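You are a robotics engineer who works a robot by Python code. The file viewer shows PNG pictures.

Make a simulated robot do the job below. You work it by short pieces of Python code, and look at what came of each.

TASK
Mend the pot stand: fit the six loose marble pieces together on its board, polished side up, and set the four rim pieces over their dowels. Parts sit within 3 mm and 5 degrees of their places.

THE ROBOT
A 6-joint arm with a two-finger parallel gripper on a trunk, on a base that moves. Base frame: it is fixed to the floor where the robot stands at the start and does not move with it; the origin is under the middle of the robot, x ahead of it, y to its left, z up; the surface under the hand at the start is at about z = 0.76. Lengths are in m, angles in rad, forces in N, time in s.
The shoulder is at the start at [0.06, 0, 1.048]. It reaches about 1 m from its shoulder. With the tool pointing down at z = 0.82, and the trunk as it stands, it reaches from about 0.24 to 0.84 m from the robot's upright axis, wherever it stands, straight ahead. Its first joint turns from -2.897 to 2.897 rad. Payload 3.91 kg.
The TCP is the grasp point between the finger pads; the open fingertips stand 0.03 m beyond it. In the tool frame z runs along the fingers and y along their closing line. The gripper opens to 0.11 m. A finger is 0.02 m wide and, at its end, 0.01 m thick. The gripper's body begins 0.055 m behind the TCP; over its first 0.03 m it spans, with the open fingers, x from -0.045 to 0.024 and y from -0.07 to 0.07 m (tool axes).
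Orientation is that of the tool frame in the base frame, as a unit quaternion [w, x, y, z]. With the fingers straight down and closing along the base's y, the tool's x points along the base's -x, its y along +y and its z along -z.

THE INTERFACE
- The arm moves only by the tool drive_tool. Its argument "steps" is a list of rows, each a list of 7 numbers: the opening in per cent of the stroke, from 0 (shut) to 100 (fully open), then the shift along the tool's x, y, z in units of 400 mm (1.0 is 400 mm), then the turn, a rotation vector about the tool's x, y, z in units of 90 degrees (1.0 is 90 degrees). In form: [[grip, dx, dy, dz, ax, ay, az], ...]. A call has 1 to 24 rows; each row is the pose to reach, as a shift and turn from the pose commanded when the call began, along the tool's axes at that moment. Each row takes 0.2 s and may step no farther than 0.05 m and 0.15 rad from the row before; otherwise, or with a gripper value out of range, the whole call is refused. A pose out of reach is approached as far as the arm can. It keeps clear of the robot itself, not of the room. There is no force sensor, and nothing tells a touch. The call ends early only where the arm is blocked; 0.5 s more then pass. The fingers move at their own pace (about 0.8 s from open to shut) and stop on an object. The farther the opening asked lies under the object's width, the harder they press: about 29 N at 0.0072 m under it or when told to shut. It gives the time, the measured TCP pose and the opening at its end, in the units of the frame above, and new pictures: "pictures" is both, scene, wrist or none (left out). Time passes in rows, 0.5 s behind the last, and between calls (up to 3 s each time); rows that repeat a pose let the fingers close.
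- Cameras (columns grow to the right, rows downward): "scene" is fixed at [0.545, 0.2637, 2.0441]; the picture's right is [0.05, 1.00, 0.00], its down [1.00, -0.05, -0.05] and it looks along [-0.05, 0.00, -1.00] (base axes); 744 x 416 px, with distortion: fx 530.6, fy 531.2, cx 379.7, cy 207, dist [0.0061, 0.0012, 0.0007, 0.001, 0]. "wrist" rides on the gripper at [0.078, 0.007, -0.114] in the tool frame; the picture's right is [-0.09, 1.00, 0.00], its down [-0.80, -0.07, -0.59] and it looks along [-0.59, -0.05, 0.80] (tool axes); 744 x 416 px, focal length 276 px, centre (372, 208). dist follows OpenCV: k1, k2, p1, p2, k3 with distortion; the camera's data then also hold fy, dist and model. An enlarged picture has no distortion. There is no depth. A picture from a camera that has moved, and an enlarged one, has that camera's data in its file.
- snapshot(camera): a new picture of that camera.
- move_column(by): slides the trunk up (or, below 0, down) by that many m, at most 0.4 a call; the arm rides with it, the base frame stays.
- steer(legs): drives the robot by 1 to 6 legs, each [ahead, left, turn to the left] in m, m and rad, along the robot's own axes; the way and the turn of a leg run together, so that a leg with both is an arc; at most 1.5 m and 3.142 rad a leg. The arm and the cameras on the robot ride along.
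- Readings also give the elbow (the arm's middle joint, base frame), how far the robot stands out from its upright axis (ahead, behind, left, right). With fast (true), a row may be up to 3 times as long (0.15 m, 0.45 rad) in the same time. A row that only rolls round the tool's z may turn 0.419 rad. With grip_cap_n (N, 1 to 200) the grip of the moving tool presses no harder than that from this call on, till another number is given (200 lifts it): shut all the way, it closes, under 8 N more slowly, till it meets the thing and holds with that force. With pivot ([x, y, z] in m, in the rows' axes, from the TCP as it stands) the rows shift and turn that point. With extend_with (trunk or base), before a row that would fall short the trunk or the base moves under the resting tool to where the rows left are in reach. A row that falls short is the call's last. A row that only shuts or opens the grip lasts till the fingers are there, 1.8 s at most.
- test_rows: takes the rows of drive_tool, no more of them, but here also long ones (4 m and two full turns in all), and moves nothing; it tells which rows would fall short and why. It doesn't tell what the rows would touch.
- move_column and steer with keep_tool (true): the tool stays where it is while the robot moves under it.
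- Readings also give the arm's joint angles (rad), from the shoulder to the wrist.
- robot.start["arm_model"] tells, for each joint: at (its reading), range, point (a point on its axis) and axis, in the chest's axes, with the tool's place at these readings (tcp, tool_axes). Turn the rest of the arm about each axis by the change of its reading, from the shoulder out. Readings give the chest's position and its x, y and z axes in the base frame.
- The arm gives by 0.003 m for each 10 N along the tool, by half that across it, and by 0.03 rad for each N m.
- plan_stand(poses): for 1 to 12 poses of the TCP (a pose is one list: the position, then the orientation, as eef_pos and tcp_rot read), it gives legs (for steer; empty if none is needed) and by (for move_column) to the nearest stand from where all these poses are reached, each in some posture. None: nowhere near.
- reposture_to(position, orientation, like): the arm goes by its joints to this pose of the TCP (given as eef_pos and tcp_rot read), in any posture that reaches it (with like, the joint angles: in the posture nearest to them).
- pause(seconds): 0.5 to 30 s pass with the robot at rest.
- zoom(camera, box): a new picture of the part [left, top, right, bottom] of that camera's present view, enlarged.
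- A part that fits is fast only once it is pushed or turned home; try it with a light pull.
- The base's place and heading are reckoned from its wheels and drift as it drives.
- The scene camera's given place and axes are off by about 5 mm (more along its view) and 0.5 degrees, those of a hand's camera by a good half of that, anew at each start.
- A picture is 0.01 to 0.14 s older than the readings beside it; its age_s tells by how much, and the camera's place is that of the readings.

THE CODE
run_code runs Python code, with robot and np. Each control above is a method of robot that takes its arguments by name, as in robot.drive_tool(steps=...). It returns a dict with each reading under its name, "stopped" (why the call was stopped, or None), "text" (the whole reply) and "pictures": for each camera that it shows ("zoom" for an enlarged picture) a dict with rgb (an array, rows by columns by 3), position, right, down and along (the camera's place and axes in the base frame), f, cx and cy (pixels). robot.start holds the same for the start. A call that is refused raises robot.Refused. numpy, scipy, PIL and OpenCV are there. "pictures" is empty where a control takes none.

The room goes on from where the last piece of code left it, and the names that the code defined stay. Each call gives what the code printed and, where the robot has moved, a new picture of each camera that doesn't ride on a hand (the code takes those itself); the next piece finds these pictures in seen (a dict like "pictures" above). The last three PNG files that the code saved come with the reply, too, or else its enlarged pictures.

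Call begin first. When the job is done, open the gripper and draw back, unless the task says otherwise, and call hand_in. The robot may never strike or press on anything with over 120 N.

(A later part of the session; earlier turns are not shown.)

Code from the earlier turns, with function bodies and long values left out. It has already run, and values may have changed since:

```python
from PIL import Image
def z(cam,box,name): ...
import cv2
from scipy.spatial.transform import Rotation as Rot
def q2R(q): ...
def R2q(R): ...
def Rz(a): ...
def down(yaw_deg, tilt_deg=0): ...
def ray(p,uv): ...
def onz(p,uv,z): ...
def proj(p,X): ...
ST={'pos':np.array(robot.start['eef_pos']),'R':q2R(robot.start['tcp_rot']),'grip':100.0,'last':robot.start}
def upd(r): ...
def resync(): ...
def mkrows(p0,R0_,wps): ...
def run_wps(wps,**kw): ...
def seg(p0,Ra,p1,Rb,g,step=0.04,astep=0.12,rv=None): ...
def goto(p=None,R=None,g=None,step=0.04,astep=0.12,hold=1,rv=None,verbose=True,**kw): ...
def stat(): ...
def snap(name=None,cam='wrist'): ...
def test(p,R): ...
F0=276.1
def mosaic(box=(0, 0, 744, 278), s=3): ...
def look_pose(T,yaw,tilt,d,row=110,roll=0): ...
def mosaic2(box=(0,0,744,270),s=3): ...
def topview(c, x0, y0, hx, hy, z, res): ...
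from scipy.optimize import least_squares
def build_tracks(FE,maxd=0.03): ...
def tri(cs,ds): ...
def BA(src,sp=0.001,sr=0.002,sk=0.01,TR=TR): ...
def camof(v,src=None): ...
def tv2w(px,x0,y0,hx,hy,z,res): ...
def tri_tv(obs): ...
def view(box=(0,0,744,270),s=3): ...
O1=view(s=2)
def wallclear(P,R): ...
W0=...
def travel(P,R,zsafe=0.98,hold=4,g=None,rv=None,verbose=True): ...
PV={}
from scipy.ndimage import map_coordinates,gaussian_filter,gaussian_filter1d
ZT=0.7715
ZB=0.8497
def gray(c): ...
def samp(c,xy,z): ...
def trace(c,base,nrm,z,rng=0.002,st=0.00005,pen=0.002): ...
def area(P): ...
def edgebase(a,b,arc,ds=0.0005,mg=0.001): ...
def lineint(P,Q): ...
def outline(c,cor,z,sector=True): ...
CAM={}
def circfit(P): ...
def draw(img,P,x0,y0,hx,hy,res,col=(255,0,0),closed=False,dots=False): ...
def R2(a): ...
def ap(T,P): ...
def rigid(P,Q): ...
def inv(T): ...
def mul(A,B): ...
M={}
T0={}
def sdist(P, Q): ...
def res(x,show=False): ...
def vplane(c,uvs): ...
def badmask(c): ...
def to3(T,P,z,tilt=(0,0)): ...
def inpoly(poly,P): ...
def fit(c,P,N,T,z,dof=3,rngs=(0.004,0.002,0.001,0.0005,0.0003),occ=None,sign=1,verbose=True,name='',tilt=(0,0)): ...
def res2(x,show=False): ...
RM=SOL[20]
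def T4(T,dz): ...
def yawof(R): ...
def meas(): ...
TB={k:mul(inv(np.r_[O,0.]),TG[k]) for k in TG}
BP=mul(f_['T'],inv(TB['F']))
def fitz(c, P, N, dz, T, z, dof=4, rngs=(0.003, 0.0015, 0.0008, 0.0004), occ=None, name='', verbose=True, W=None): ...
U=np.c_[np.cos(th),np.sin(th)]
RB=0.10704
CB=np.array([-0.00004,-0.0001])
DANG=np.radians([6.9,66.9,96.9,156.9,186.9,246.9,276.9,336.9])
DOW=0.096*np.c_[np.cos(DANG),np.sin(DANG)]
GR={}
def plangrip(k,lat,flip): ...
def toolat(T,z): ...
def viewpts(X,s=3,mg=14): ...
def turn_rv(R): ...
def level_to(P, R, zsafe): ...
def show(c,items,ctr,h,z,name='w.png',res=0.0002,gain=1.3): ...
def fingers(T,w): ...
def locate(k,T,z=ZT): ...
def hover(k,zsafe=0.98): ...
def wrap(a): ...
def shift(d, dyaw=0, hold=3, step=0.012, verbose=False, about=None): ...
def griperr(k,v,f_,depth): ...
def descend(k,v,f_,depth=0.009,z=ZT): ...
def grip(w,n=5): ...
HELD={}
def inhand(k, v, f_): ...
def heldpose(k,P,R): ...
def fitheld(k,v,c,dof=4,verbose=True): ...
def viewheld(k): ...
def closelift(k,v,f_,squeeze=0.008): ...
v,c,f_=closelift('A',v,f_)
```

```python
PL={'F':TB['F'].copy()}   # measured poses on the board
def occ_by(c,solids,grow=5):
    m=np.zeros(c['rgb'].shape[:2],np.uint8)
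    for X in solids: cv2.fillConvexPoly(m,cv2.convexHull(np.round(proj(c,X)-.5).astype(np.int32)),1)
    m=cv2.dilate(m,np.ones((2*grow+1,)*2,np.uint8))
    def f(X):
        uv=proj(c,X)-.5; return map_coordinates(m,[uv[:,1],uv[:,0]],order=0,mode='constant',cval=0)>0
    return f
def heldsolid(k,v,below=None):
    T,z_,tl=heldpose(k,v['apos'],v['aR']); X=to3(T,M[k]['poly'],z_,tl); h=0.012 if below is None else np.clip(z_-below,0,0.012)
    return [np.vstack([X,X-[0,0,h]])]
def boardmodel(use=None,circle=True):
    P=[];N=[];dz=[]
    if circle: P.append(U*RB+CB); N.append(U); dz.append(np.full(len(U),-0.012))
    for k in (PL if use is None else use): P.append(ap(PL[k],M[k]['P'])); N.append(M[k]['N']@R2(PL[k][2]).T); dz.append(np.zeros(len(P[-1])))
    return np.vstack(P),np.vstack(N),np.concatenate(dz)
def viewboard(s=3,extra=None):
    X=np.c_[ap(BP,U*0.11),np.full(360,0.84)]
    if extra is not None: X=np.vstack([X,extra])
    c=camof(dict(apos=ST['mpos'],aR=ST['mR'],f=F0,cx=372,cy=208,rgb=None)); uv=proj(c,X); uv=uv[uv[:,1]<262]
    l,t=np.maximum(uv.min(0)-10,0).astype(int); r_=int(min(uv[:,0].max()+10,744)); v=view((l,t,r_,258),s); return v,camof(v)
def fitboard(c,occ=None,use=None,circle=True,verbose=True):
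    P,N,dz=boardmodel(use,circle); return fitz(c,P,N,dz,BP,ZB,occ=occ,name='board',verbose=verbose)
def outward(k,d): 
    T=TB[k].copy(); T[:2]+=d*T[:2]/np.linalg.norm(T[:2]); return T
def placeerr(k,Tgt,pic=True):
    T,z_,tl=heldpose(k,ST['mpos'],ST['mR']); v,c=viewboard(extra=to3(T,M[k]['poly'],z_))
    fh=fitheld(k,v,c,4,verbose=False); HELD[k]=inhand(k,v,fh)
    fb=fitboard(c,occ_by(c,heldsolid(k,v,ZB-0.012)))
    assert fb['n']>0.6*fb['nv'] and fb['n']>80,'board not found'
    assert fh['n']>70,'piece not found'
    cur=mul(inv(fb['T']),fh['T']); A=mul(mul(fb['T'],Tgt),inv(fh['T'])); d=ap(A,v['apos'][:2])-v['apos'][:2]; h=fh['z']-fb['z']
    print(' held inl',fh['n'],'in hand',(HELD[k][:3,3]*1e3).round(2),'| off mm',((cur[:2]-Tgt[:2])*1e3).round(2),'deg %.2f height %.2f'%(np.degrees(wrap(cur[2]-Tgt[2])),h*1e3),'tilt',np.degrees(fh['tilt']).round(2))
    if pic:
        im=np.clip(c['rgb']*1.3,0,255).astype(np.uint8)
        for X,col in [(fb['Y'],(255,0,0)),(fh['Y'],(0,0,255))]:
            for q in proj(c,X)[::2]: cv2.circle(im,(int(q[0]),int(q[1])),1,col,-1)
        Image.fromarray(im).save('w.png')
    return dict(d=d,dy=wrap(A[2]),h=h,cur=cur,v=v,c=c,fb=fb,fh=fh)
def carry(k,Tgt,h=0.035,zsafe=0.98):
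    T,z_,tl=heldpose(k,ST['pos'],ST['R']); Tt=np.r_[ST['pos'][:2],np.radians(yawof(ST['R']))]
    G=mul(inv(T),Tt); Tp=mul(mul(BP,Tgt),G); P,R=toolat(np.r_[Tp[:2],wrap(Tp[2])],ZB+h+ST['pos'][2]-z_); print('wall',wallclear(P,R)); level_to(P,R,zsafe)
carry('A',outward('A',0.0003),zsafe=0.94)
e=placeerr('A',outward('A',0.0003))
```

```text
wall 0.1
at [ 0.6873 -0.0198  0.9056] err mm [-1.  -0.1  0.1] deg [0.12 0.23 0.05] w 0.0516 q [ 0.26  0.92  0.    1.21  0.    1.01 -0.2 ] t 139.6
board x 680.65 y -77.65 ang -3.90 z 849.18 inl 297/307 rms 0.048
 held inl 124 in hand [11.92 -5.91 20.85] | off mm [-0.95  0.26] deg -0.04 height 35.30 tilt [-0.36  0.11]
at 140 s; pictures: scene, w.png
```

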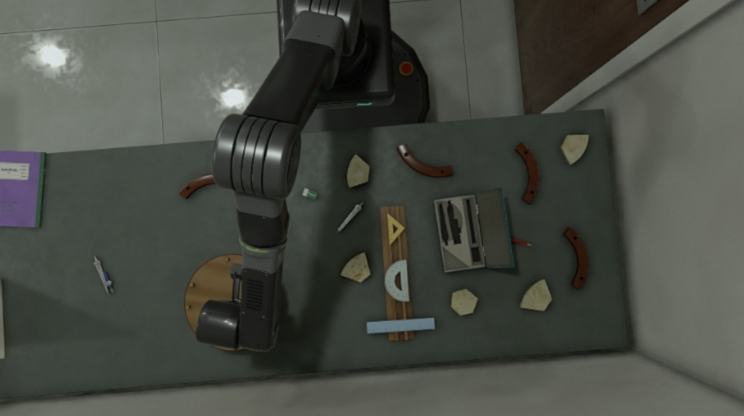

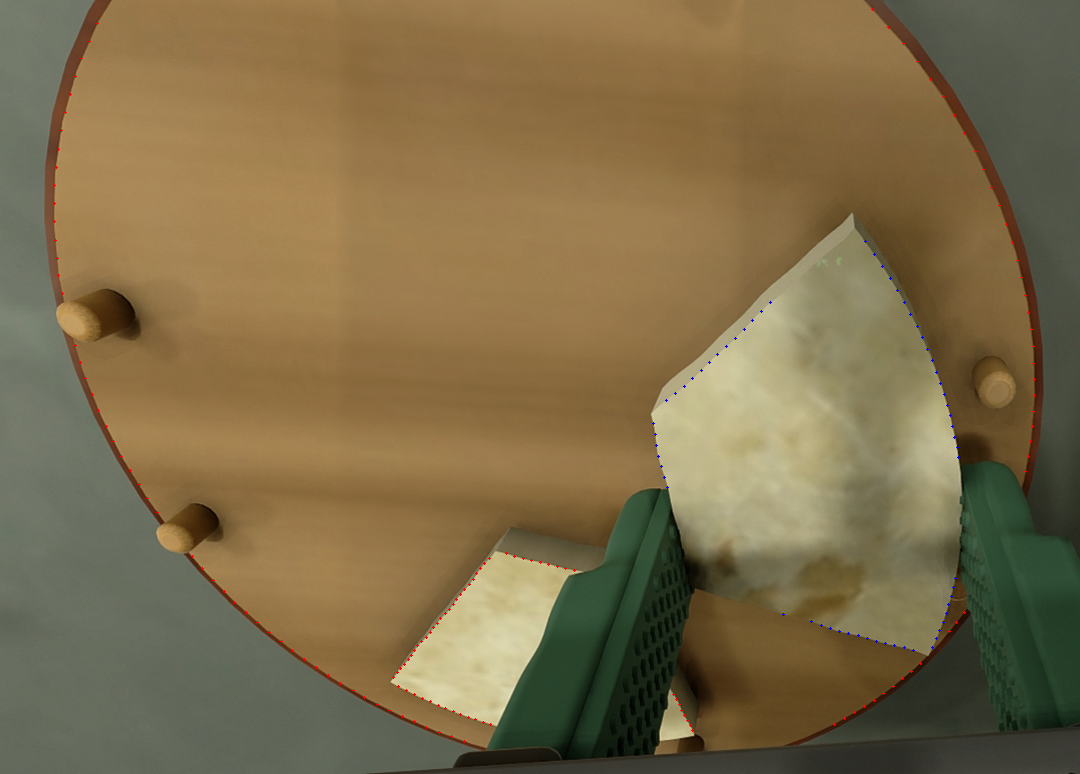

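```python
def holefit(c,xy,z,r0=0.0044):
    ctr=np.array(xy,float); u=U[::4]
    for rng in (0.002,0.001,0.0007):
        o=np.arange(r0-rng,r0+rng,0.00003); I=samp(c,ctr+u[:,None]*o[None,:,None],z); G=gaussian_filter1d(I,4,axis=1,order=1); Q=ctr+u*o[G.argmax(1)][:,None]
        s=least_squares(lambda x:(np.linalg.norm(Q-x[:2],axis=1)-x[2])*1e3,np.r_[ctr,r0],loss='cauchy',f_scale=0.08,x_scale=1e-3); ctr=s.x[:2]; r0=s.x[2]
    return ctr,r0,int((np.abs(s.fun)<0.12).sum())
hp={'R1':[(96,236),(334,201)],'R2':[(124,136),(335,253)],'R3':[(198,93),(216,334)],'R4':[(177,97),(195,337)]}
RH={}
for k in hp:
    c=CAM[k]=camof(PV[k][0]); hs=[holefit(c,tv2w(p,*W0[k][0][:2],0.085,0.085,0.775,0.0004)[:2],0.775) for p in hp[k]]; RH[k]=np.array([h[0] for h in hs])
    print(k,[(round(h[1]*1e3,2),h[2]) for h in hs],'spacing',np.linalg.norm(hs[0][0]-hs[1][0]).round(5),'cam z',c['position'][2].round(3))
# height from a second view
c2=camof(O1)
for k in ('R3','R4'):
    for h in RH[k]:
        h2=holefit(c2,h,0.775)[0]; print(k,tri([CAM[k]['position'],c2['position']],[np.r_[h,0.775]-CAM[k]['position'],np.r_[h2,0.775]-c2['position']]).round(4))
T=[]
for k in hp:
    a,b=RH[k]; mid=(a+b)/2; n=np.array([-(b-a)[1],(b-a)[0]]); n/=np.linalg.norm(n)
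    if samp(CAM[k],(mid+n*0.013)[None],0.775)>samp(CAM[k],(mid-n*0.013)[None],0.775) : pass
    col=lambda q:CAM[k]['rgb'][tuple(proj(CAM[k],np.r_[q,0.775])[0][::-1].astype(int))].astype(float)
    cp,cm=col(mid+n*0.02),col(mid-n*0.02)
    if cp[0]/cp[1]<cm[0]/cm[1]: n=-n
    Tk=np.r_[mid+n*0.096*(1-np.cos(np.pi/6)),np.arctan2(n[1],n[0])]; T0[k]=Tk; print(k,Tk[:2].round(4),np.degrees(Tk[2]).round(1))
    rr=np.arange(0.080,0.112,0.0001); aa=np.radians(np.arange(-48,48,0.07)); Q=np.stack([rr[:,None]*np.cos(aa)-0.096,rr[:,None]*np.sin(aa)],-1)
    Wd=ap(Tk,Q.reshape(-1,2)); uv=(proj(CAM[k],np.c_[Wd,np.full(len(Wd),0.775)])-.5).astype(np.float32).reshape(len(rr),-1,2)
    im=np.clip(cv2.remap(CAM[k]['rgb'],uv[...,0],uv[...,1],cv2.INTER_CUBIC)*2.2,0,255).astype(np.uint8)
    for r_ in (0.084,0.085,0.107,0.108): im[int(round((r_-0.08)/0.0001)),::12]=(0,255,255)
    T.append(im)
Image.fromarray(np.vstack(T)).save('w.png')
```

```text
R1 [(np.float64(4.36), 88), (np.float64(4.38), 90)] spacing 0.09643 cam z 1.024
R2 [(np.float64(4.33), 90), (np.float64(4.35), 90)] spacing 0.09635 cam z 1.024
R3 [(np.float64(4.38), 90), (np.float64(4.36), 90)] spacing 0.09666 cam z 1.041
R4 [(np.float64(4.37), 90), (np.float64(4.34), 90)] spacing 0.09641 cam z 1.012
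R3 [0.3722 0.6298 0.7719]
R3 [0.4694 0.6365 0.7728]
R4 [0.5844 0.7312 0.7733]
R4 [0.6826 0.7401 0.7705]
R1 [ 0.3898 -0.1428] -171.7
R2 [0.3944 0.3757] -29.0
R3 [0.4198 0.6458] 94.1
R4 [0.631  0.7472] 94.4
at 140 s; pictures: w.png
```

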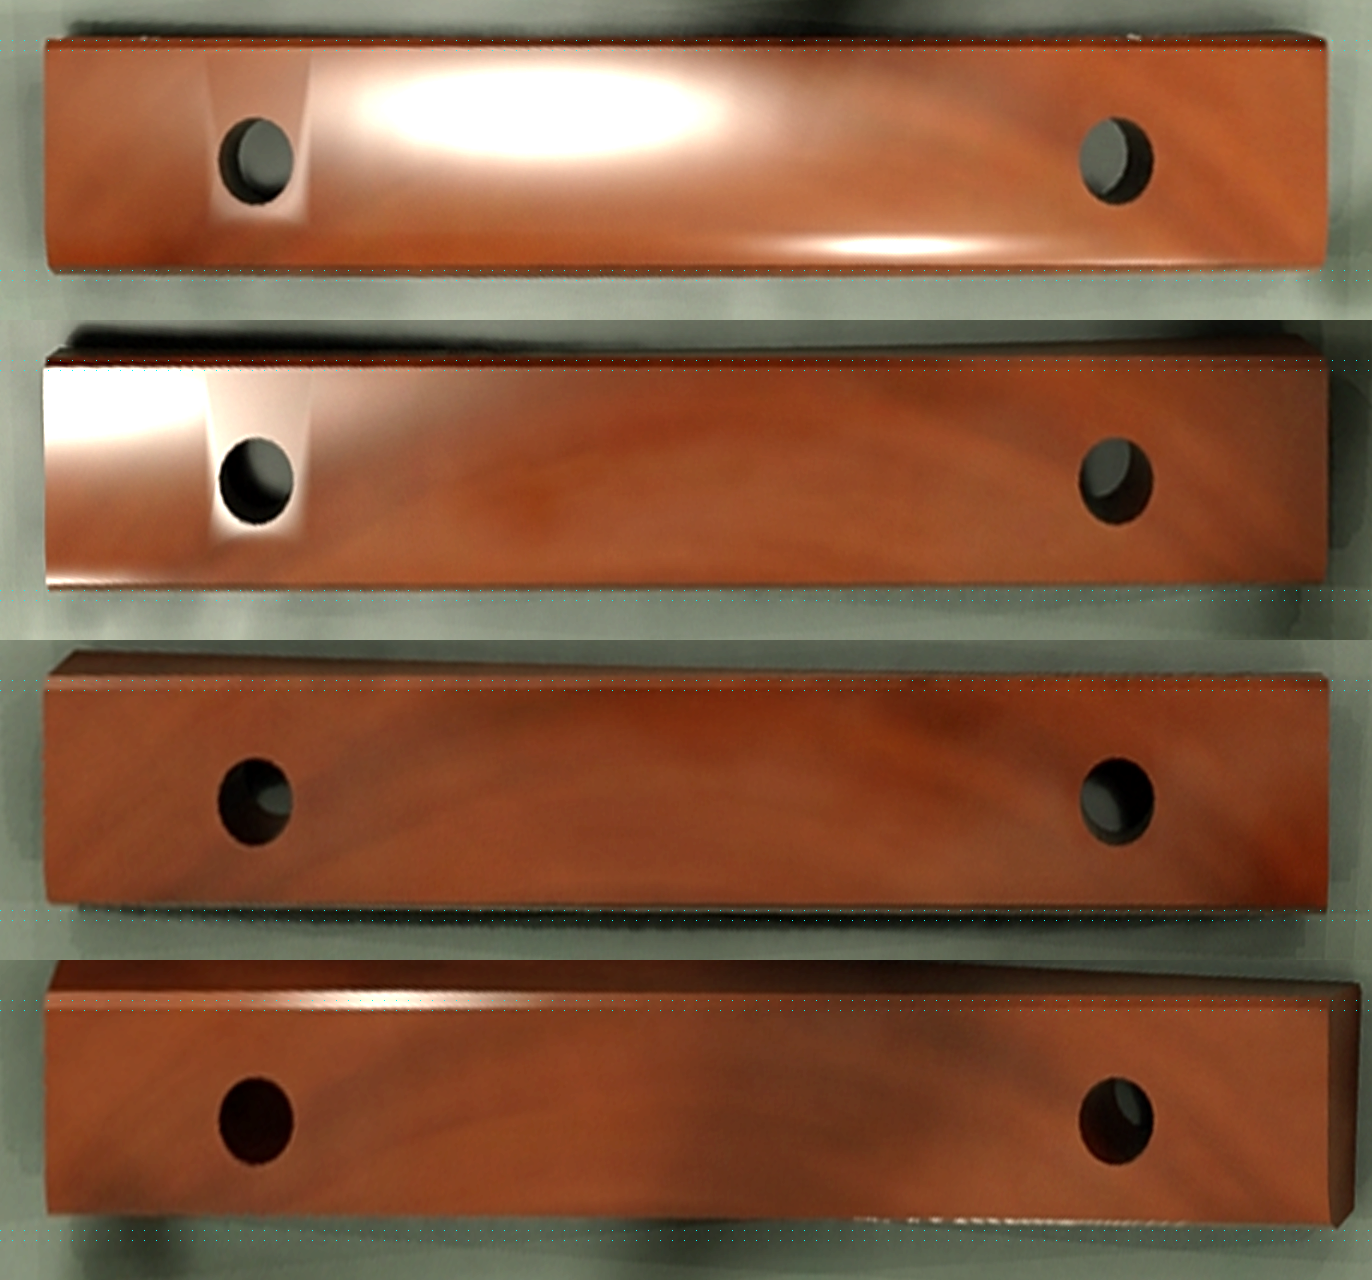

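```python
def step_to(e,h,off=(0,0)): shift(np.r_[e['d']+np.array(off),h-e['h']],e['dy'],step=0.006)
tg=outward('A',0.0003)
step_to(e,0.013,(0.0005,0)); e=placeerr('A',tg)
pic1=e['c']['rgb'].copy()
a=z('wrist',[380,95,504,165],'z1.png')
```

```text
board x 680.63 y -77.75 ang -3.82 z 849.71 inl 225/238 rms 0.041
 held inl 142 in hand [11.95 -5.91 20.79] | off mm [1.45 0.16] deg -0.02 height 12.86 tilt [-0.34  0.12]
(416, 744, 3) {'position': array([ 0.6124, -0.0099,  0.9978]), 'right': array([0.1341, 0.991 , 0.0021]), 'down': array([ 0.7987, -0.1094,  0.5917]), 'along': array([ 0.5865, -0.0776, -0.8062]), 'f': 1641.1, 'cx': -44.0, 'cy': 671.5, 'age_s': 0.026}
at 141 s; pictures: scene, w.png, z1.png
```

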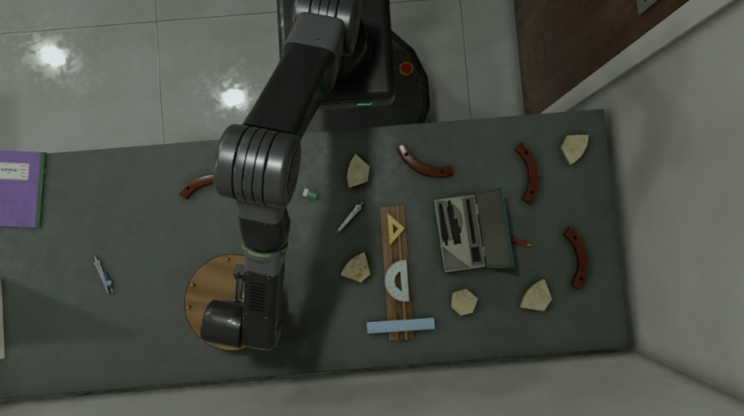

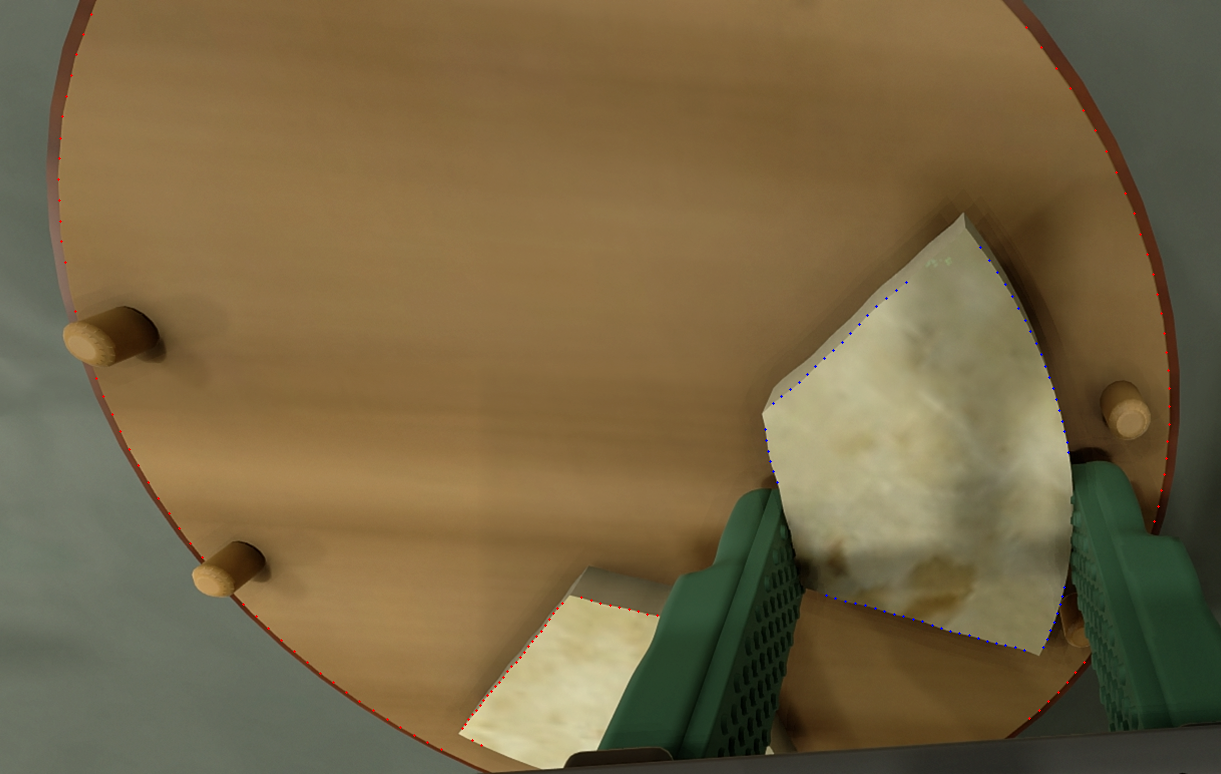

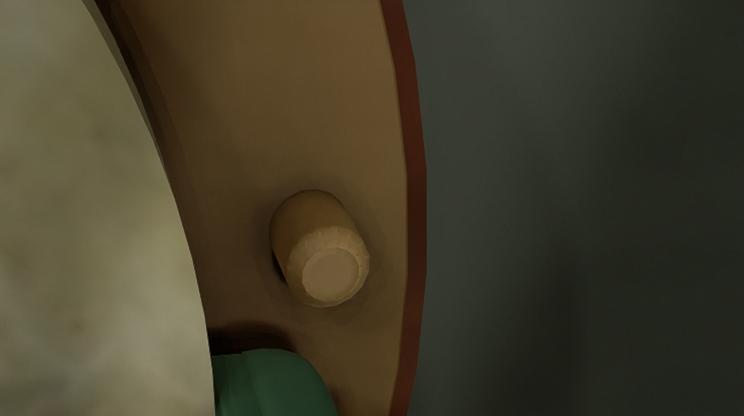

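```python
def level(e):
    tx,ty=e['fh']['tilt']; n=np.array([-tx,-ty,1.]); rv=np.cross(n,[0,0,1.]); Rl=Rot.from_rotvec(rv).as_matrix()
    arm=np.r_[e['fh']['T'][:2],e['fh']['z']]-e['v']['apos']
    return Rl,arm-Rl@arm
def step_to(e,h,off=(0,0),lev=False,gain=1.0):
    Rl,dl=level(e) if lev else (np.eye(3),np.zeros(3))
    goto(ST['pos']+dl+np.r_[gain*(e['d']+np.array(off)),h-e['h']],Rz(gain*e['dy'])@Rl@ST['R'],hold=3,step=0.005,verbose=False)
def settle(k,tg,e,h=0.0002,tol=0.0003,n=8,hmax=0.0006):
    for i in range(n):
        off=np.linalg.norm(e['cur'][:2]-tg[:2]); 
        if off<tol and abs(wrap(e['cur'][2]-tg[2]))<np.radians(0.25) and e['h']<hmax: break
        step_to(e,h,gain=0.75); e=placeerr(k,tg)
    return e
step_to(e,0.0015,(0.0007,0),lev=True); e=placeerr('A',tg)
e=settle('A',tg,e)
```

```text
board x 680.58 y -77.57 ang -3.97 z 850.05 inl 189/214 rms 0.042
 held inl 148 in hand [11.97 -5.9  20.74] | off mm [0.83 0.46] deg 0.06 height 2.61 tilt [0.17 0.15]
board x 680.98 y -77.62 ang -4.00 z 849.65 inl 178/204 rms 0.040
 held inl 151 in hand [11.98 -5.9  20.72] | off mm [ 0.85 -0.14] deg 0.09 height -0.13 tilt [0.15 0.13]
board x 681.19 y -77.44 ang -3.92 z 848.44 inl 175/201 rms 0.058
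 held inl 150 in hand [11.98 -5.9  20.72] | off mm [-0.21  0.34] deg 0.02 height -0.29 tilt [0.18 0.07]
board x 681.18 y -77.39 ang -3.93 z 848.39 inl 175/201 rms 0.040
 held inl 152 in hand [11.98 -5.9  20.73] | off mm [-0.29 -0.13] deg 0.02 height -0.18 tilt [0.12 0.14]
board x 681.25 y -77.38 ang -3.97 z 848.38 inl 175/201 rms 0.045
 held inl 152 in hand [11.98 -5.9  20.72] | off mm [-0.37 -0.2 ] deg 0.06 height -0.18 tilt [0.18 0.14]
board x 681.10 y -77.64 ang -3.96 z 849.43 inl 180/206 rms 0.048
 held inl 151 in hand [11.98 -5.9  20.73] | off mm [0.59 0.32] deg 0.02 height 0.57 tilt [0.18 0.13]
board x 680.90 y -77.47 ang -4.05 z 849.41 inl 175/201 rms 0.043
 held inl 156 in hand [11.98 -5.9  20.73] | off mm [-0.66 -0.56] deg 0.12 height 0.50 tilt [0.21 0.2 ]
board x 680.98 y -76.59 ang -3.99 z 849.30 inl 180/205 rms 0.041
 held inl 148 in hand [11.98 -5.9  20.72] | off mm [ 0.23 -0.57] deg 0.08 height 1.12 tilt [0.17 0.19]
board x 680.95 y -78.03 ang -3.91 z 848.85 inl 176/202 rms 0.040
 held inl 150 in hand [11.98 -5.89 20.72] | off mm [0.19 0.36] deg -0.23 height -0.23 tilt [ 0.09 -0.1 ]
at 150 s; pictures: scene, w.png
```

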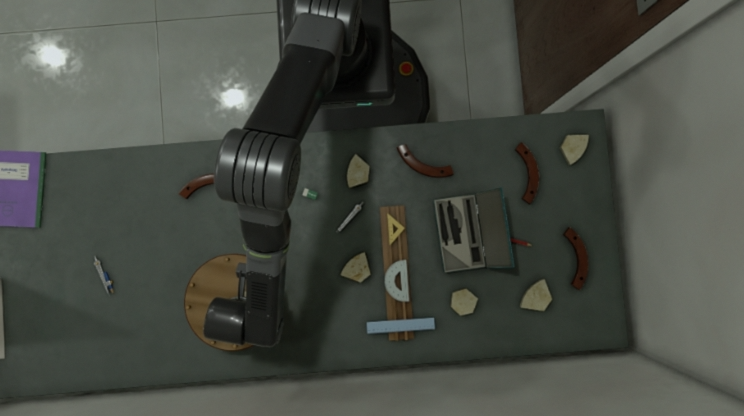

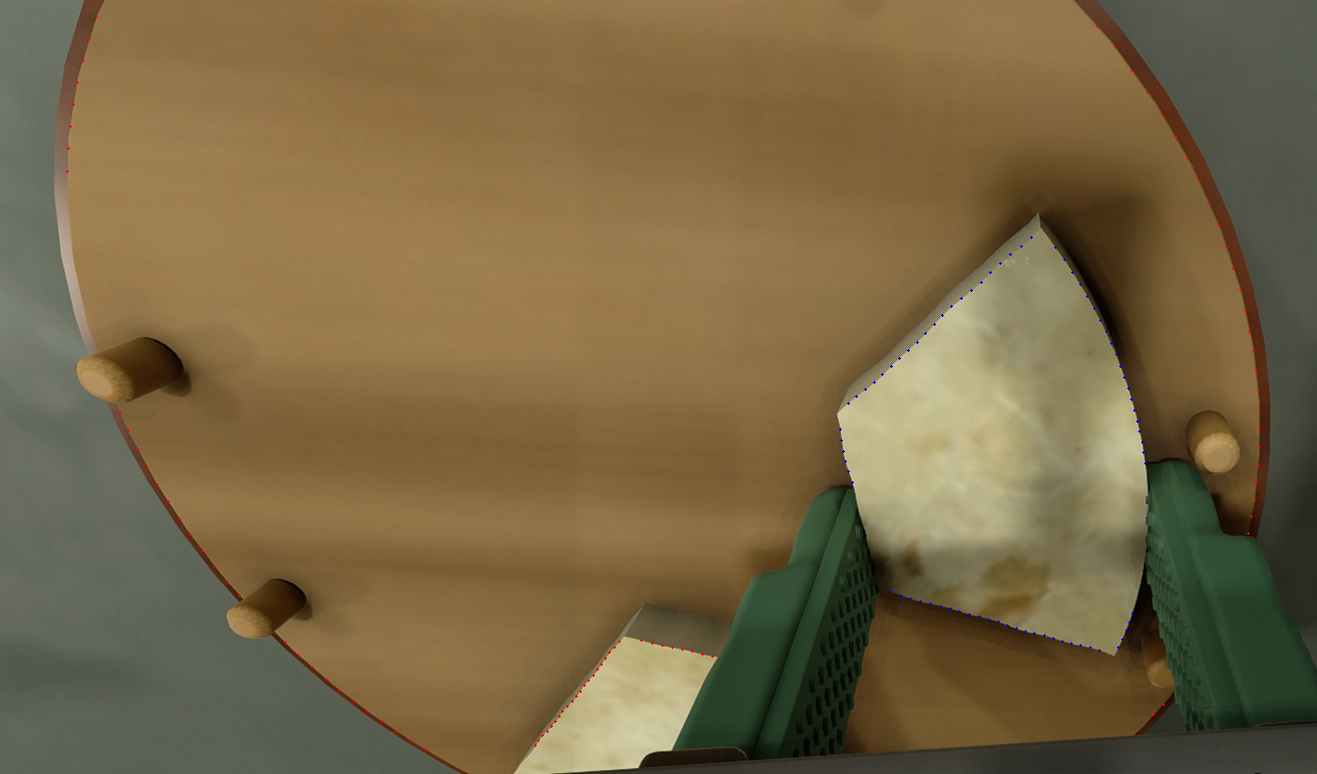

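```python
def settle(k,tg,e,tol=0.0003,n=8,hmax=0.0003):
    for i in range(n):
        off=np.linalg.norm(e['cur'][:2]-tg[:2]); 
        if off<tol and abs(wrap(e['cur'][2]-tg[2]))<np.radians(0.3) and e['h']<hmax: return e,True
        step_to(e,-0.0002 if e['h']>0 else e['h'],gain=0.7); e=placeerr(k,tg)
    return e,False
def release(k,open_=0.005,up=0.03):
    grip(ST['w']+open_,5); shift([0,0,up],step=0.006)
def survey(keys,guess=None,pic=True):
    global BP
    v,c=viewboard(); fb=fitboard(c,use=[k for k in PL if k not in keys]); assert fb['n']>0.5*fb['nv']
    for k in keys:
        f_=fit(c,M[k]['P'],M[k]['N'],mul(fb['T'],PL.get(k,TB[k])),fb['z'],3,rngs=(0.0012,0.0006,0.0003) if k not in PL else (0.0005,0.0003),verbose=False,name=k)
        if f_ is None or f_['n']<50: print(k,'not seen'); continue
        f4=fit(c,M[k]['P'],M[k]['N'],f_['T'],fb['z'],6,rngs=(0.0004,0.0003),verbose=False,name=k)
        PL[k]=mul(inv(fb['T']),f_['T']); d=PL[k][:2]-TB[k][:2]; arc=(np.linalg.norm(ap(PL[k],M[k]['E'][0]),axis=1)-RM)*1e3
        print(k,'off mm',(d*1e3).round(2),'deg %.2f'%np.degrees(wrap(PL[k][2]-TB[k][2])),'inl',f_['n'],'arc out',arc[[0,len(arc)//2,-1]].round(2) if k!='H' else '','dz %.2f'%((f4['z']-fb['z'])*1e3),'tilt',np.degrees(f4['tilt']).round(2))
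    BP=(BP+fb['T'])/2 if np.linalg.norm(BP[:2]-fb['T'][:2])<0.0015 else fb['T']
    if pic: show(c,[],fb['T'][:2],0.115,fb['z'],res=0.00028)
    return v,c,fb
e,ok=settle('A',outward('A',0.0002),placeerr('A',outward('A',0.0002)),n=4)
print(ok)
```

```text
board x 680.96 y -78.03 ang -3.91 z 848.85 inl 176/202 rms 0.040
 held inl 155 in hand [11.98 -5.9  20.72] | off mm [0.17 0.45] deg -0.23 height -0.24 tilt [ 0.09 -0.1 ]
board x 680.98 y -78.01 ang -3.90 z 848.90 inl 176/202 rms 0.039
 held inl 149 in hand [11.98 -5.89 20.72] | off mm [0.16 0.46] deg -0.25 height -0.23 tilt [ 0.09 -0.1 ]
board x 681.51 y -77.87 ang -3.94 z 849.32 inl 176/202 rms 0.046
 held inl 150 in hand [11.98 -5.89 20.72] | off mm [0.13 0.14] deg 0.23 height -0.31 tilt [ 0.13 -0.12]
True
at 151 s; pictures: scene, w.png
```

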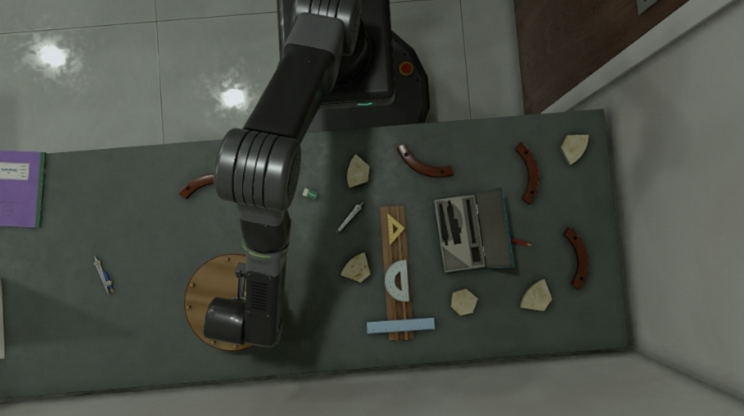

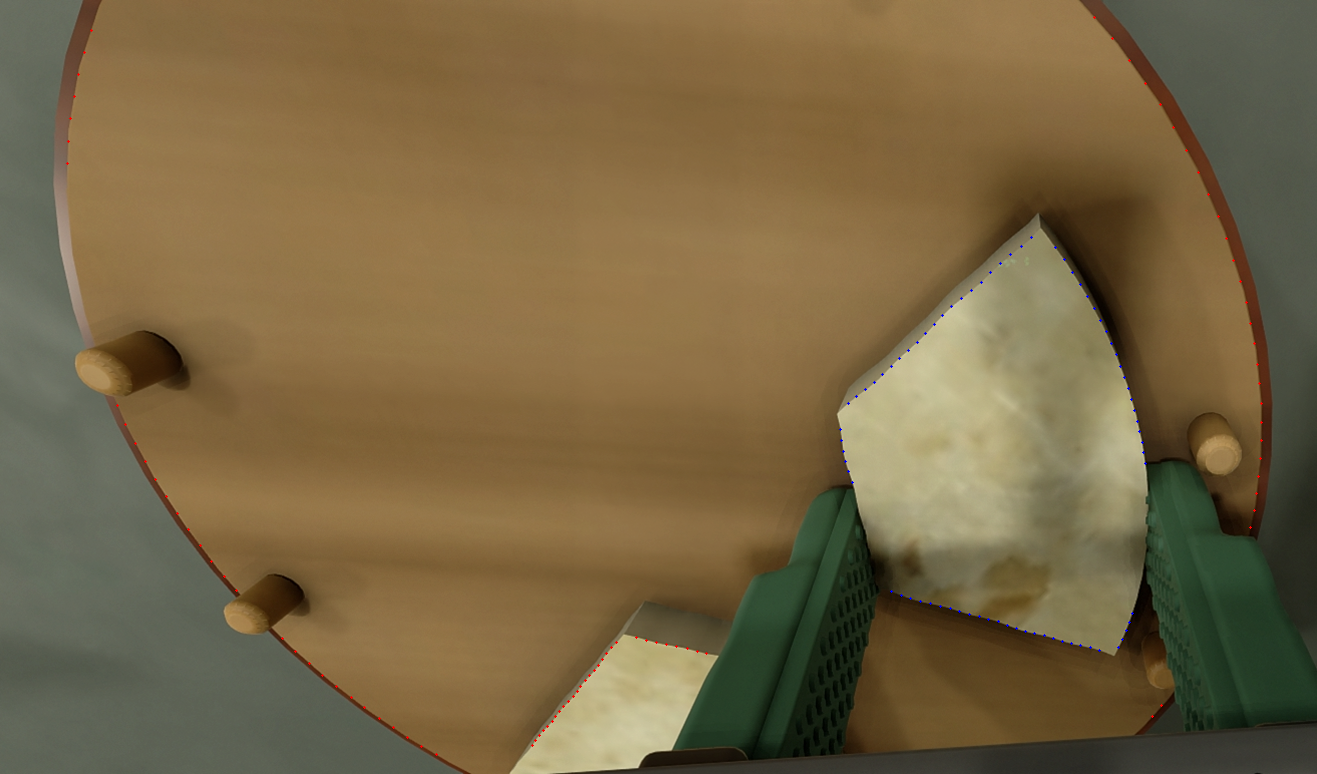

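```python
release('A')
def overview(yaw=0):
    ST['grip']=100.; P,R=look_pose(np.r_[BP[:2]+[0.0,0],0.85],yaw,10,0.28,112); print('wall',wallclear(P,R)); level_to(P,R,0.95)
overview(); v,c,fb=survey(['A'])
```

```text
width 0.0566
wall 0.046
Traceback (most recent call last):
  File "code38", line 5, in <module>
    overview(); v,c,fb=survey(['A'])
    ~~~~~~~~^^
  File "code38", line 4, in overview
    ST['grip']=100.; P,R=look_pose(np.r_[BP[:2]+[0.0,0],0.85],yaw,10,0.28,112); print('wall',wallclear(P,R)); level_to(P,R,0.95)
                                                                                                              ~~~~~~~~^^^^^^^^^^
  File "code30", line 34, in level_to
    w+=[(np.array(P),R,ST['grip'])]*3; run_wps(w); stat()
                                       ~~~~~~~^^^
  File "code4", line 18, in run_wps
    r=robot.drive_tool(steps=mkrows(ST['pos'],ST['R'],ch),**kw); upd(r)
Refused: row 5 steps farther than a row can; nothing moved
at 156 s; pictures: scene
```

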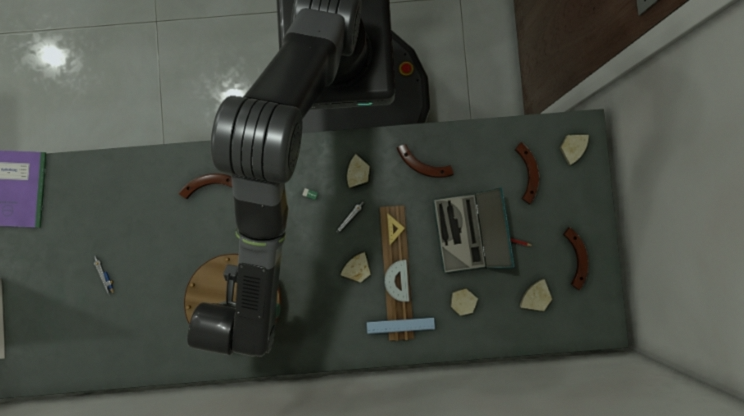

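```python
def level_to(P,R,zsafe):
    p0=ST['pos']; Ra=down(yawof(ST['R']))
    if p0[2]<zsafe or np.abs(ST['R']-Ra).max()>0.02: goto(np.r_[p0[:2],max(p0[2],zsafe)],Ra,step=0.03,hold=0,verbose=False)
    y0,y1=yawof(ST['R']),yawof(R); a=ST['pos'].copy(); b=np.r_[P[:2],max(P[2],zsafe)]
    n=int(max(1,np.ceil(np.linalg.norm(b-a)/0.035),np.ceil(abs(y1-y0)/6.5)))
    w=[(a+(b-a)*i/n,down(y0+(y1-y0)*i/n),ST['grip']) for i in range(1,n+1)]; w+=[w[-1]]
    w+=seg(b,w[-1][1],np.array(P),R,ST['grip'],0.025)
    w+=[(np.array(P),R,ST['grip'])]*3; run_wps(w); stat()
def overview(yaw=0):
    ST['grip']=100.; P,R=look_pose(np.r_[BP[:2]+[-0.01,0],0.85],yaw,8,0.28,105); print('wall',wallclear(P,R)); level_to(P,R,0.95)
overview(); v,c,fb=survey(['A'])
P,R=toolat(mul(T0['B'],GR['B']['G']),0.79); test(P,R)
```

```text
wall 0.062
at [ 0.6964 -0.0777  1.0033] err mm [ 2.6 -0.7 -0.2] deg [-0.01  0.15 -0.11] w 0.1101 q [ 0.32  0.92  0.    0.92 -0.04  1.44 -0.31] t 157.8
board x 680.50 y -77.88 ang -3.95 z 848.92 inl 503/504 rms 0.058
A off mm [0.06 0.24] deg 0.23 inl 200 arc out [0.32 0.24 0.1 ] dz -0.06 tilt [ 0.1  -0.26]
every row is in reach
at 158 s; pictures: scene, w.png
```

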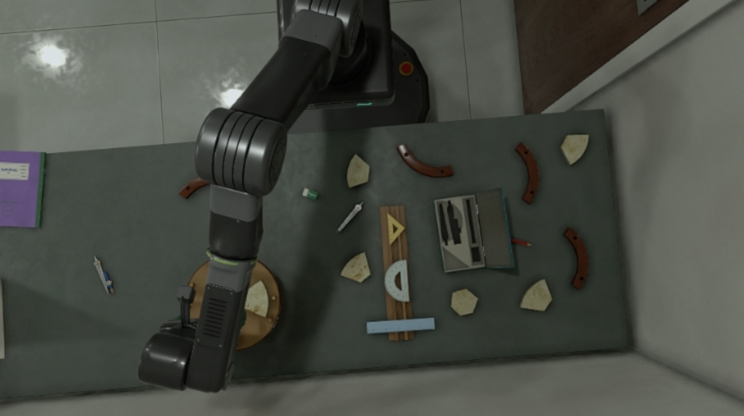

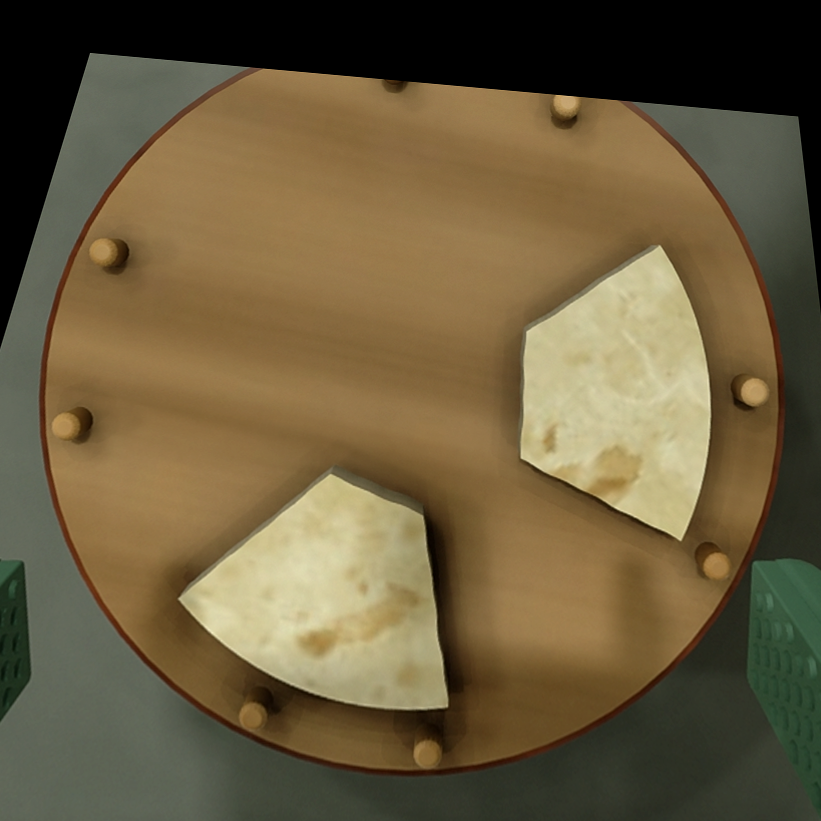

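```python
level_to(np.array([0.45,0.15,1.06]),down(-8),1.0)
def column(by):
    r=robot.move_column(by=by); upd(r); ST['pos']=ST['pos']+[0,0,by]; print(r['stopped'],r['trunk travel left (down, up)']); stat()
column(-0.10)
v,c,f_=hover('B',zsafe=0.92)
```

```text
at [0.4505 0.1494 1.0617] err mm [ 0.5 -0.6  1.7] deg [-0.11  0.12 -0.14] w 0.1101 q [-0.08  0.17  0.    1.89 -0.    1.09  0.22] t 162.3
None [-0.363, 0.177]
at [0.4509 0.1496 0.9631] err mm [ 0.9 -0.4  3.1] deg [-0.11  0.12 -0.14] w 0.1101 q [-0.08  0.17  0.    1.89 -0.    1.09  0.22] t 164.1
wall 0.398
at [0.4064 0.217  0.8319] err mm [ 0.8 -3.1  1.9] deg [ 0.02  0.23 -0.14] w 0.0706 q [-0.33  0.39  0.    2.17  0.    0.58  0.48] t 166.3
B x 394.88 y 226.87 ang -104.24 z 771.50 tilt [0. 0.] inl 197/197/197 rms 0.018
at 166 s; pictures: scene, w.png
```

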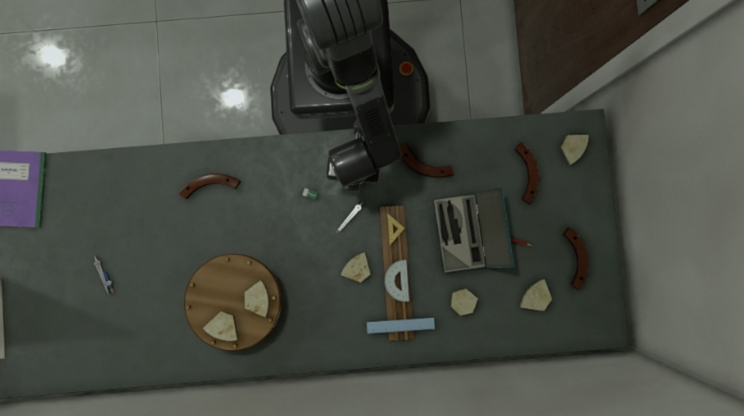

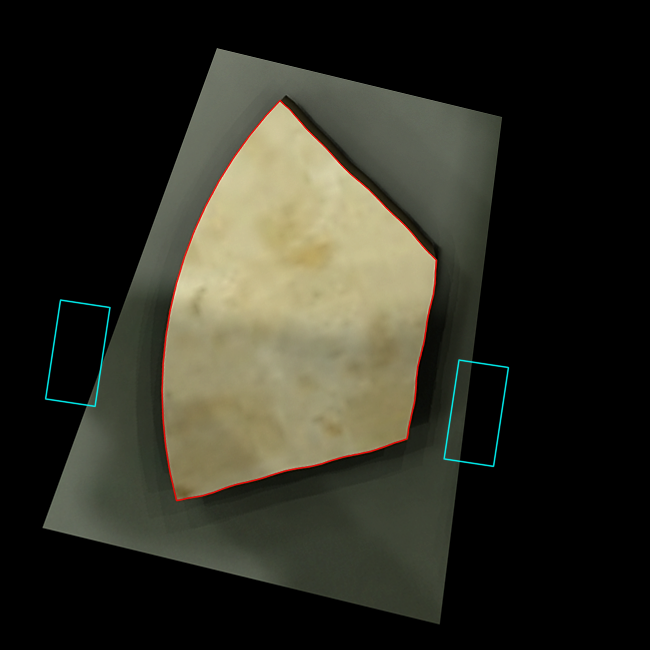

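```python
plangrip('B',0.005,True)
v,c,f_=descend('B',v,f_)
d,dy=griperr('B',v,f_,0.009); assert np.abs(d).max()<0.0015
v,c,f_=closelift('B',v,f_)
```

```text
B n 162.9 w 51.2 pick yaw -9 place yaw -111 dowel lat [-15.1  34. ] inner corners [  8.7 -25.2] com -10.4
to go mm [ -2.5    2.58 -39.42] yaw -0.49 lean [-0.2   0.06]
B x 395.03 y 227.07 ang -104.28 z 770.64 tilt [0. 0.] inl 187/187/197 rms 0.018
to go mm [ 0.89 -1.55 -3.3 ] yaw 0.04 lean [-0.23  0.04]
B x 394.75 y 228.00 ang -104.32 z 771.83 tilt [0. 0.] inl 190/190/197 rms 0.017
to go mm [0.1  0.16 1.44] yaw 0.02 lean [-0.2   0.01]
B x 395.27 y 227.36 ang -104.32 z 770.80 tilt [0. 0.] inl 180/180/197 rms 0.018
to go mm [-0.34 -0.07 -0.29] yaw 0.02 lean [-0.14  0.06]
at [0.4045 0.2208 0.7921] err mm [ 0.4 -0.5  0.4] deg [ 0.02  0.23 -0.27] w 0.0706 q [-0.34  0.52  0.    2.21  0.    0.42  0.51] t 169.6
to go mm [-0.34 -0.07 -0.29] yaw 0.02 lean [-0.14  0.06]
width 0.0537
width 0.05
B held x 395.58 y 228.37 ang -104.14 z 770.93 tilt [0.24 0.04] inl 142/142/197 rms 0.015
in hand [10.16  5.2  21.74] lean [ 0.27 -0.14]
B held x 395.31 y 227.09 ang -104.15 z 796.14 tilt [0.51 0.15] inl 149/151/197 rms 0.019
in hand [10.13  5.19 21.83] lean [ 0.31 -0.22] w 0.05
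at 174 s; pictures: scene, w.png
```

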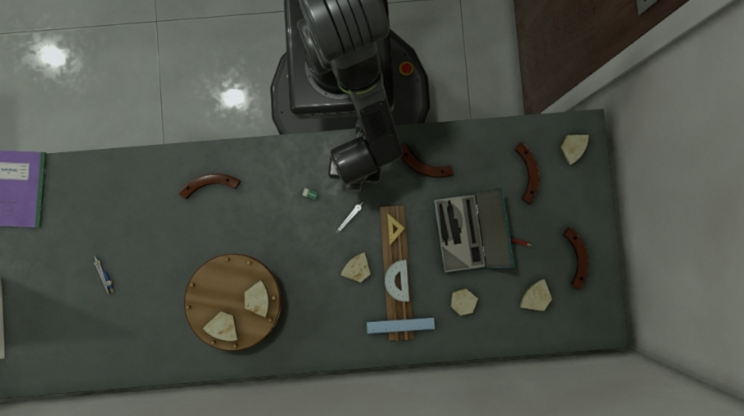

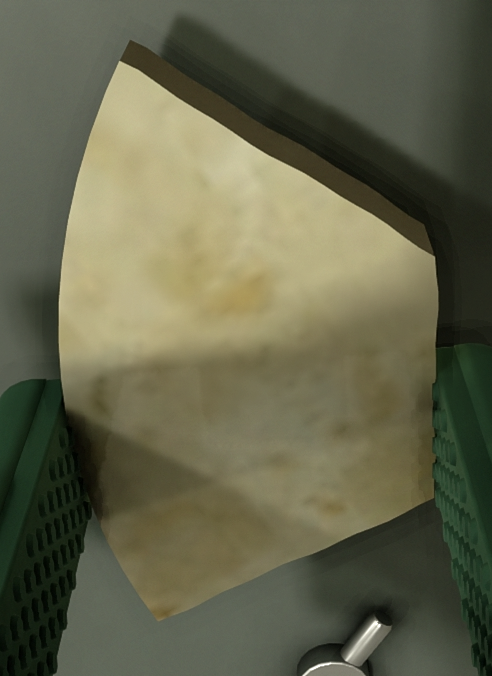

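```python
shift([0.02,0,0.03],step=0.02); column(0.10)
tg=outward('B',0.0002)
carry('B',tg,zsafe=0.94)
e=placeerr('B',tg)
off=R2(BP[2])@np.array([-0.292,-0.956])*0.002
step_to(e,0.015,off,lev=True); e=placeerr('B',tg)
```

```text
None [-0.463, 0.077]
at [0.4231 0.2207 0.9492] err mm [-1.  -0.6  2.5] deg [-0.01 -0.11 -0.16] w 0.05 q [-0.32  0.36  0.    2.12 -0.    0.66  0.49] t 177.0
wall 0.156
at [ 0.6239 -0.063   0.9079] err mm [-0.8 -1.6  1.4] deg [ 0.16 -0.03 -0.06] w 0.05 q [0.36 0.85 0.   1.36 0.   0.93 1.59] t 182.1
board x 681.28 y -77.65 ang -3.94 z 849.07 inl 485/533 rms 0.051
 held inl 121 in hand [10.12  5.19 21.85] | off mm [-0.89 -0.84] deg -0.04 height 36.69 tilt [ 0.22 -0.28]
board x 681.68 y -77.25 ang -3.93 z 848.65 inl 445/481 rms 0.049
 held inl 151 in hand [10.14  5.19 21.82] | off mm [-0.35 -3.29] deg -0.05 height 15.46 tilt [ 0.18 -0.24]
at 184 s; pictures: scene, w.png
```

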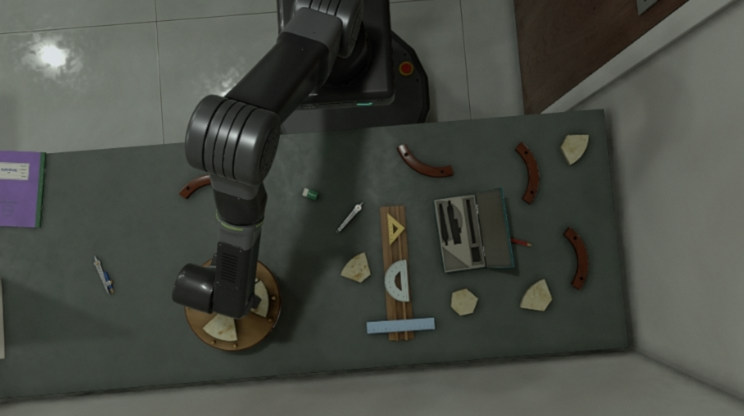

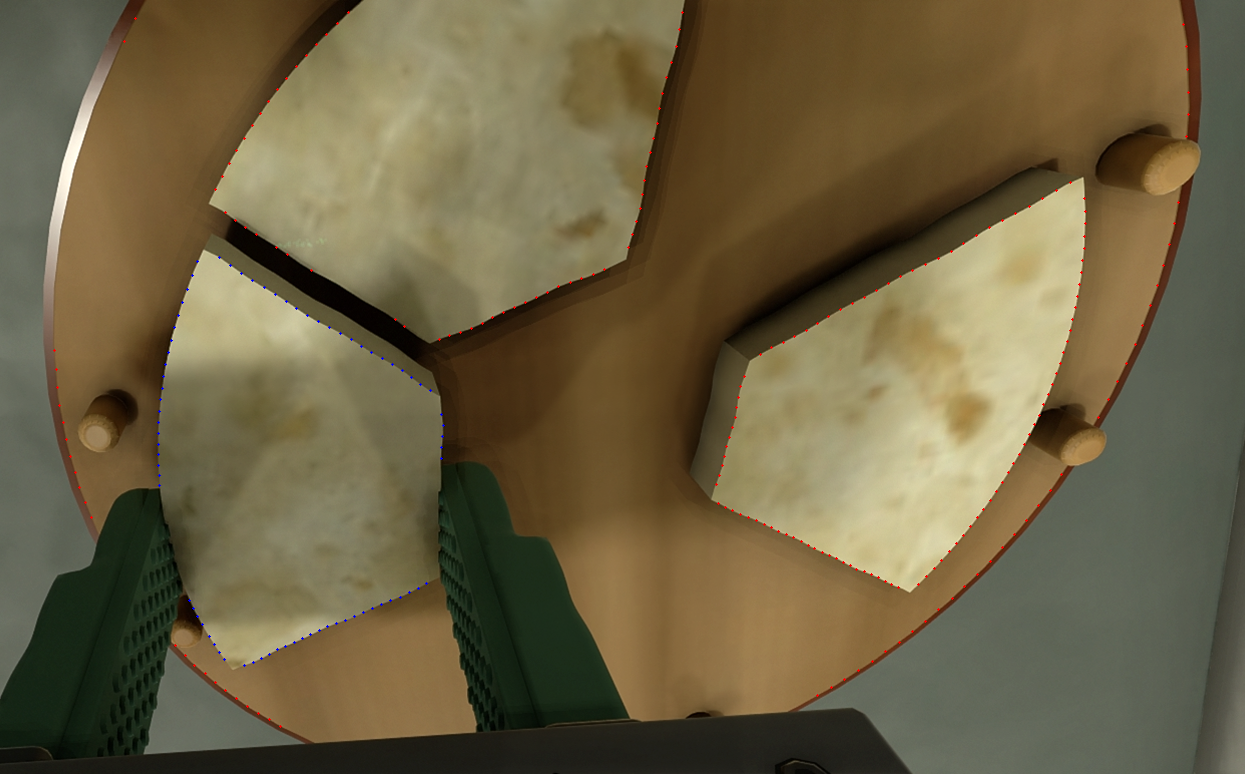

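```python
step_to(e,0.0015,off*0.8,lev=True); e=placeerr('B',tg)
step_to(e,0.0003,off*0.35); e=placeerr('B',tg)
e,ok=settle('B',tg,e); print(ok)
```

```text
board x 681.39 y -77.66 ang -3.90 z 848.94 inl 409/447 rms 0.059
 held inl 157 in hand [10.2   5.19 21.73] | off mm [-0.29 -1.34] deg -0.09 height 1.93 tilt [-0.46  0.29]
board x 680.74 y -77.39 ang -3.89 z 849.46 inl 410/447 rms 0.056
 held inl 157 in hand [10.2   5.2  21.74] | off mm [-0.33 -0.24] deg -0.06 height 0.27 tilt [-0.45  0.25]
board x 681.68 y -76.89 ang -3.90 z 849.64 inl 411/446 rms 0.056
 held inl 157 in hand [10.2   5.19 21.74] | off mm [ 0.54 -0.73] deg -0.04 height 0.16 tilt [-0.41  0.32]
board x 681.37 y -77.15 ang -3.91 z 849.35 inl 410/449 rms 0.051
 held inl 150 in hand [10.18  5.19 21.76] | off mm [0.37 0.31] deg 0.41 height 0.19 tilt [-0.38  0.12]
board x 681.43 y -77.13 ang -3.96 z 849.23 inl 410/447 rms 0.052
 held inl 157 in hand [10.2   5.2  21.73] | off mm [-0.24 -0.01] deg -0.02 height 0.09 tilt [-0.2   0.12]
True
at 189 s; pictures: scene, w.png
```

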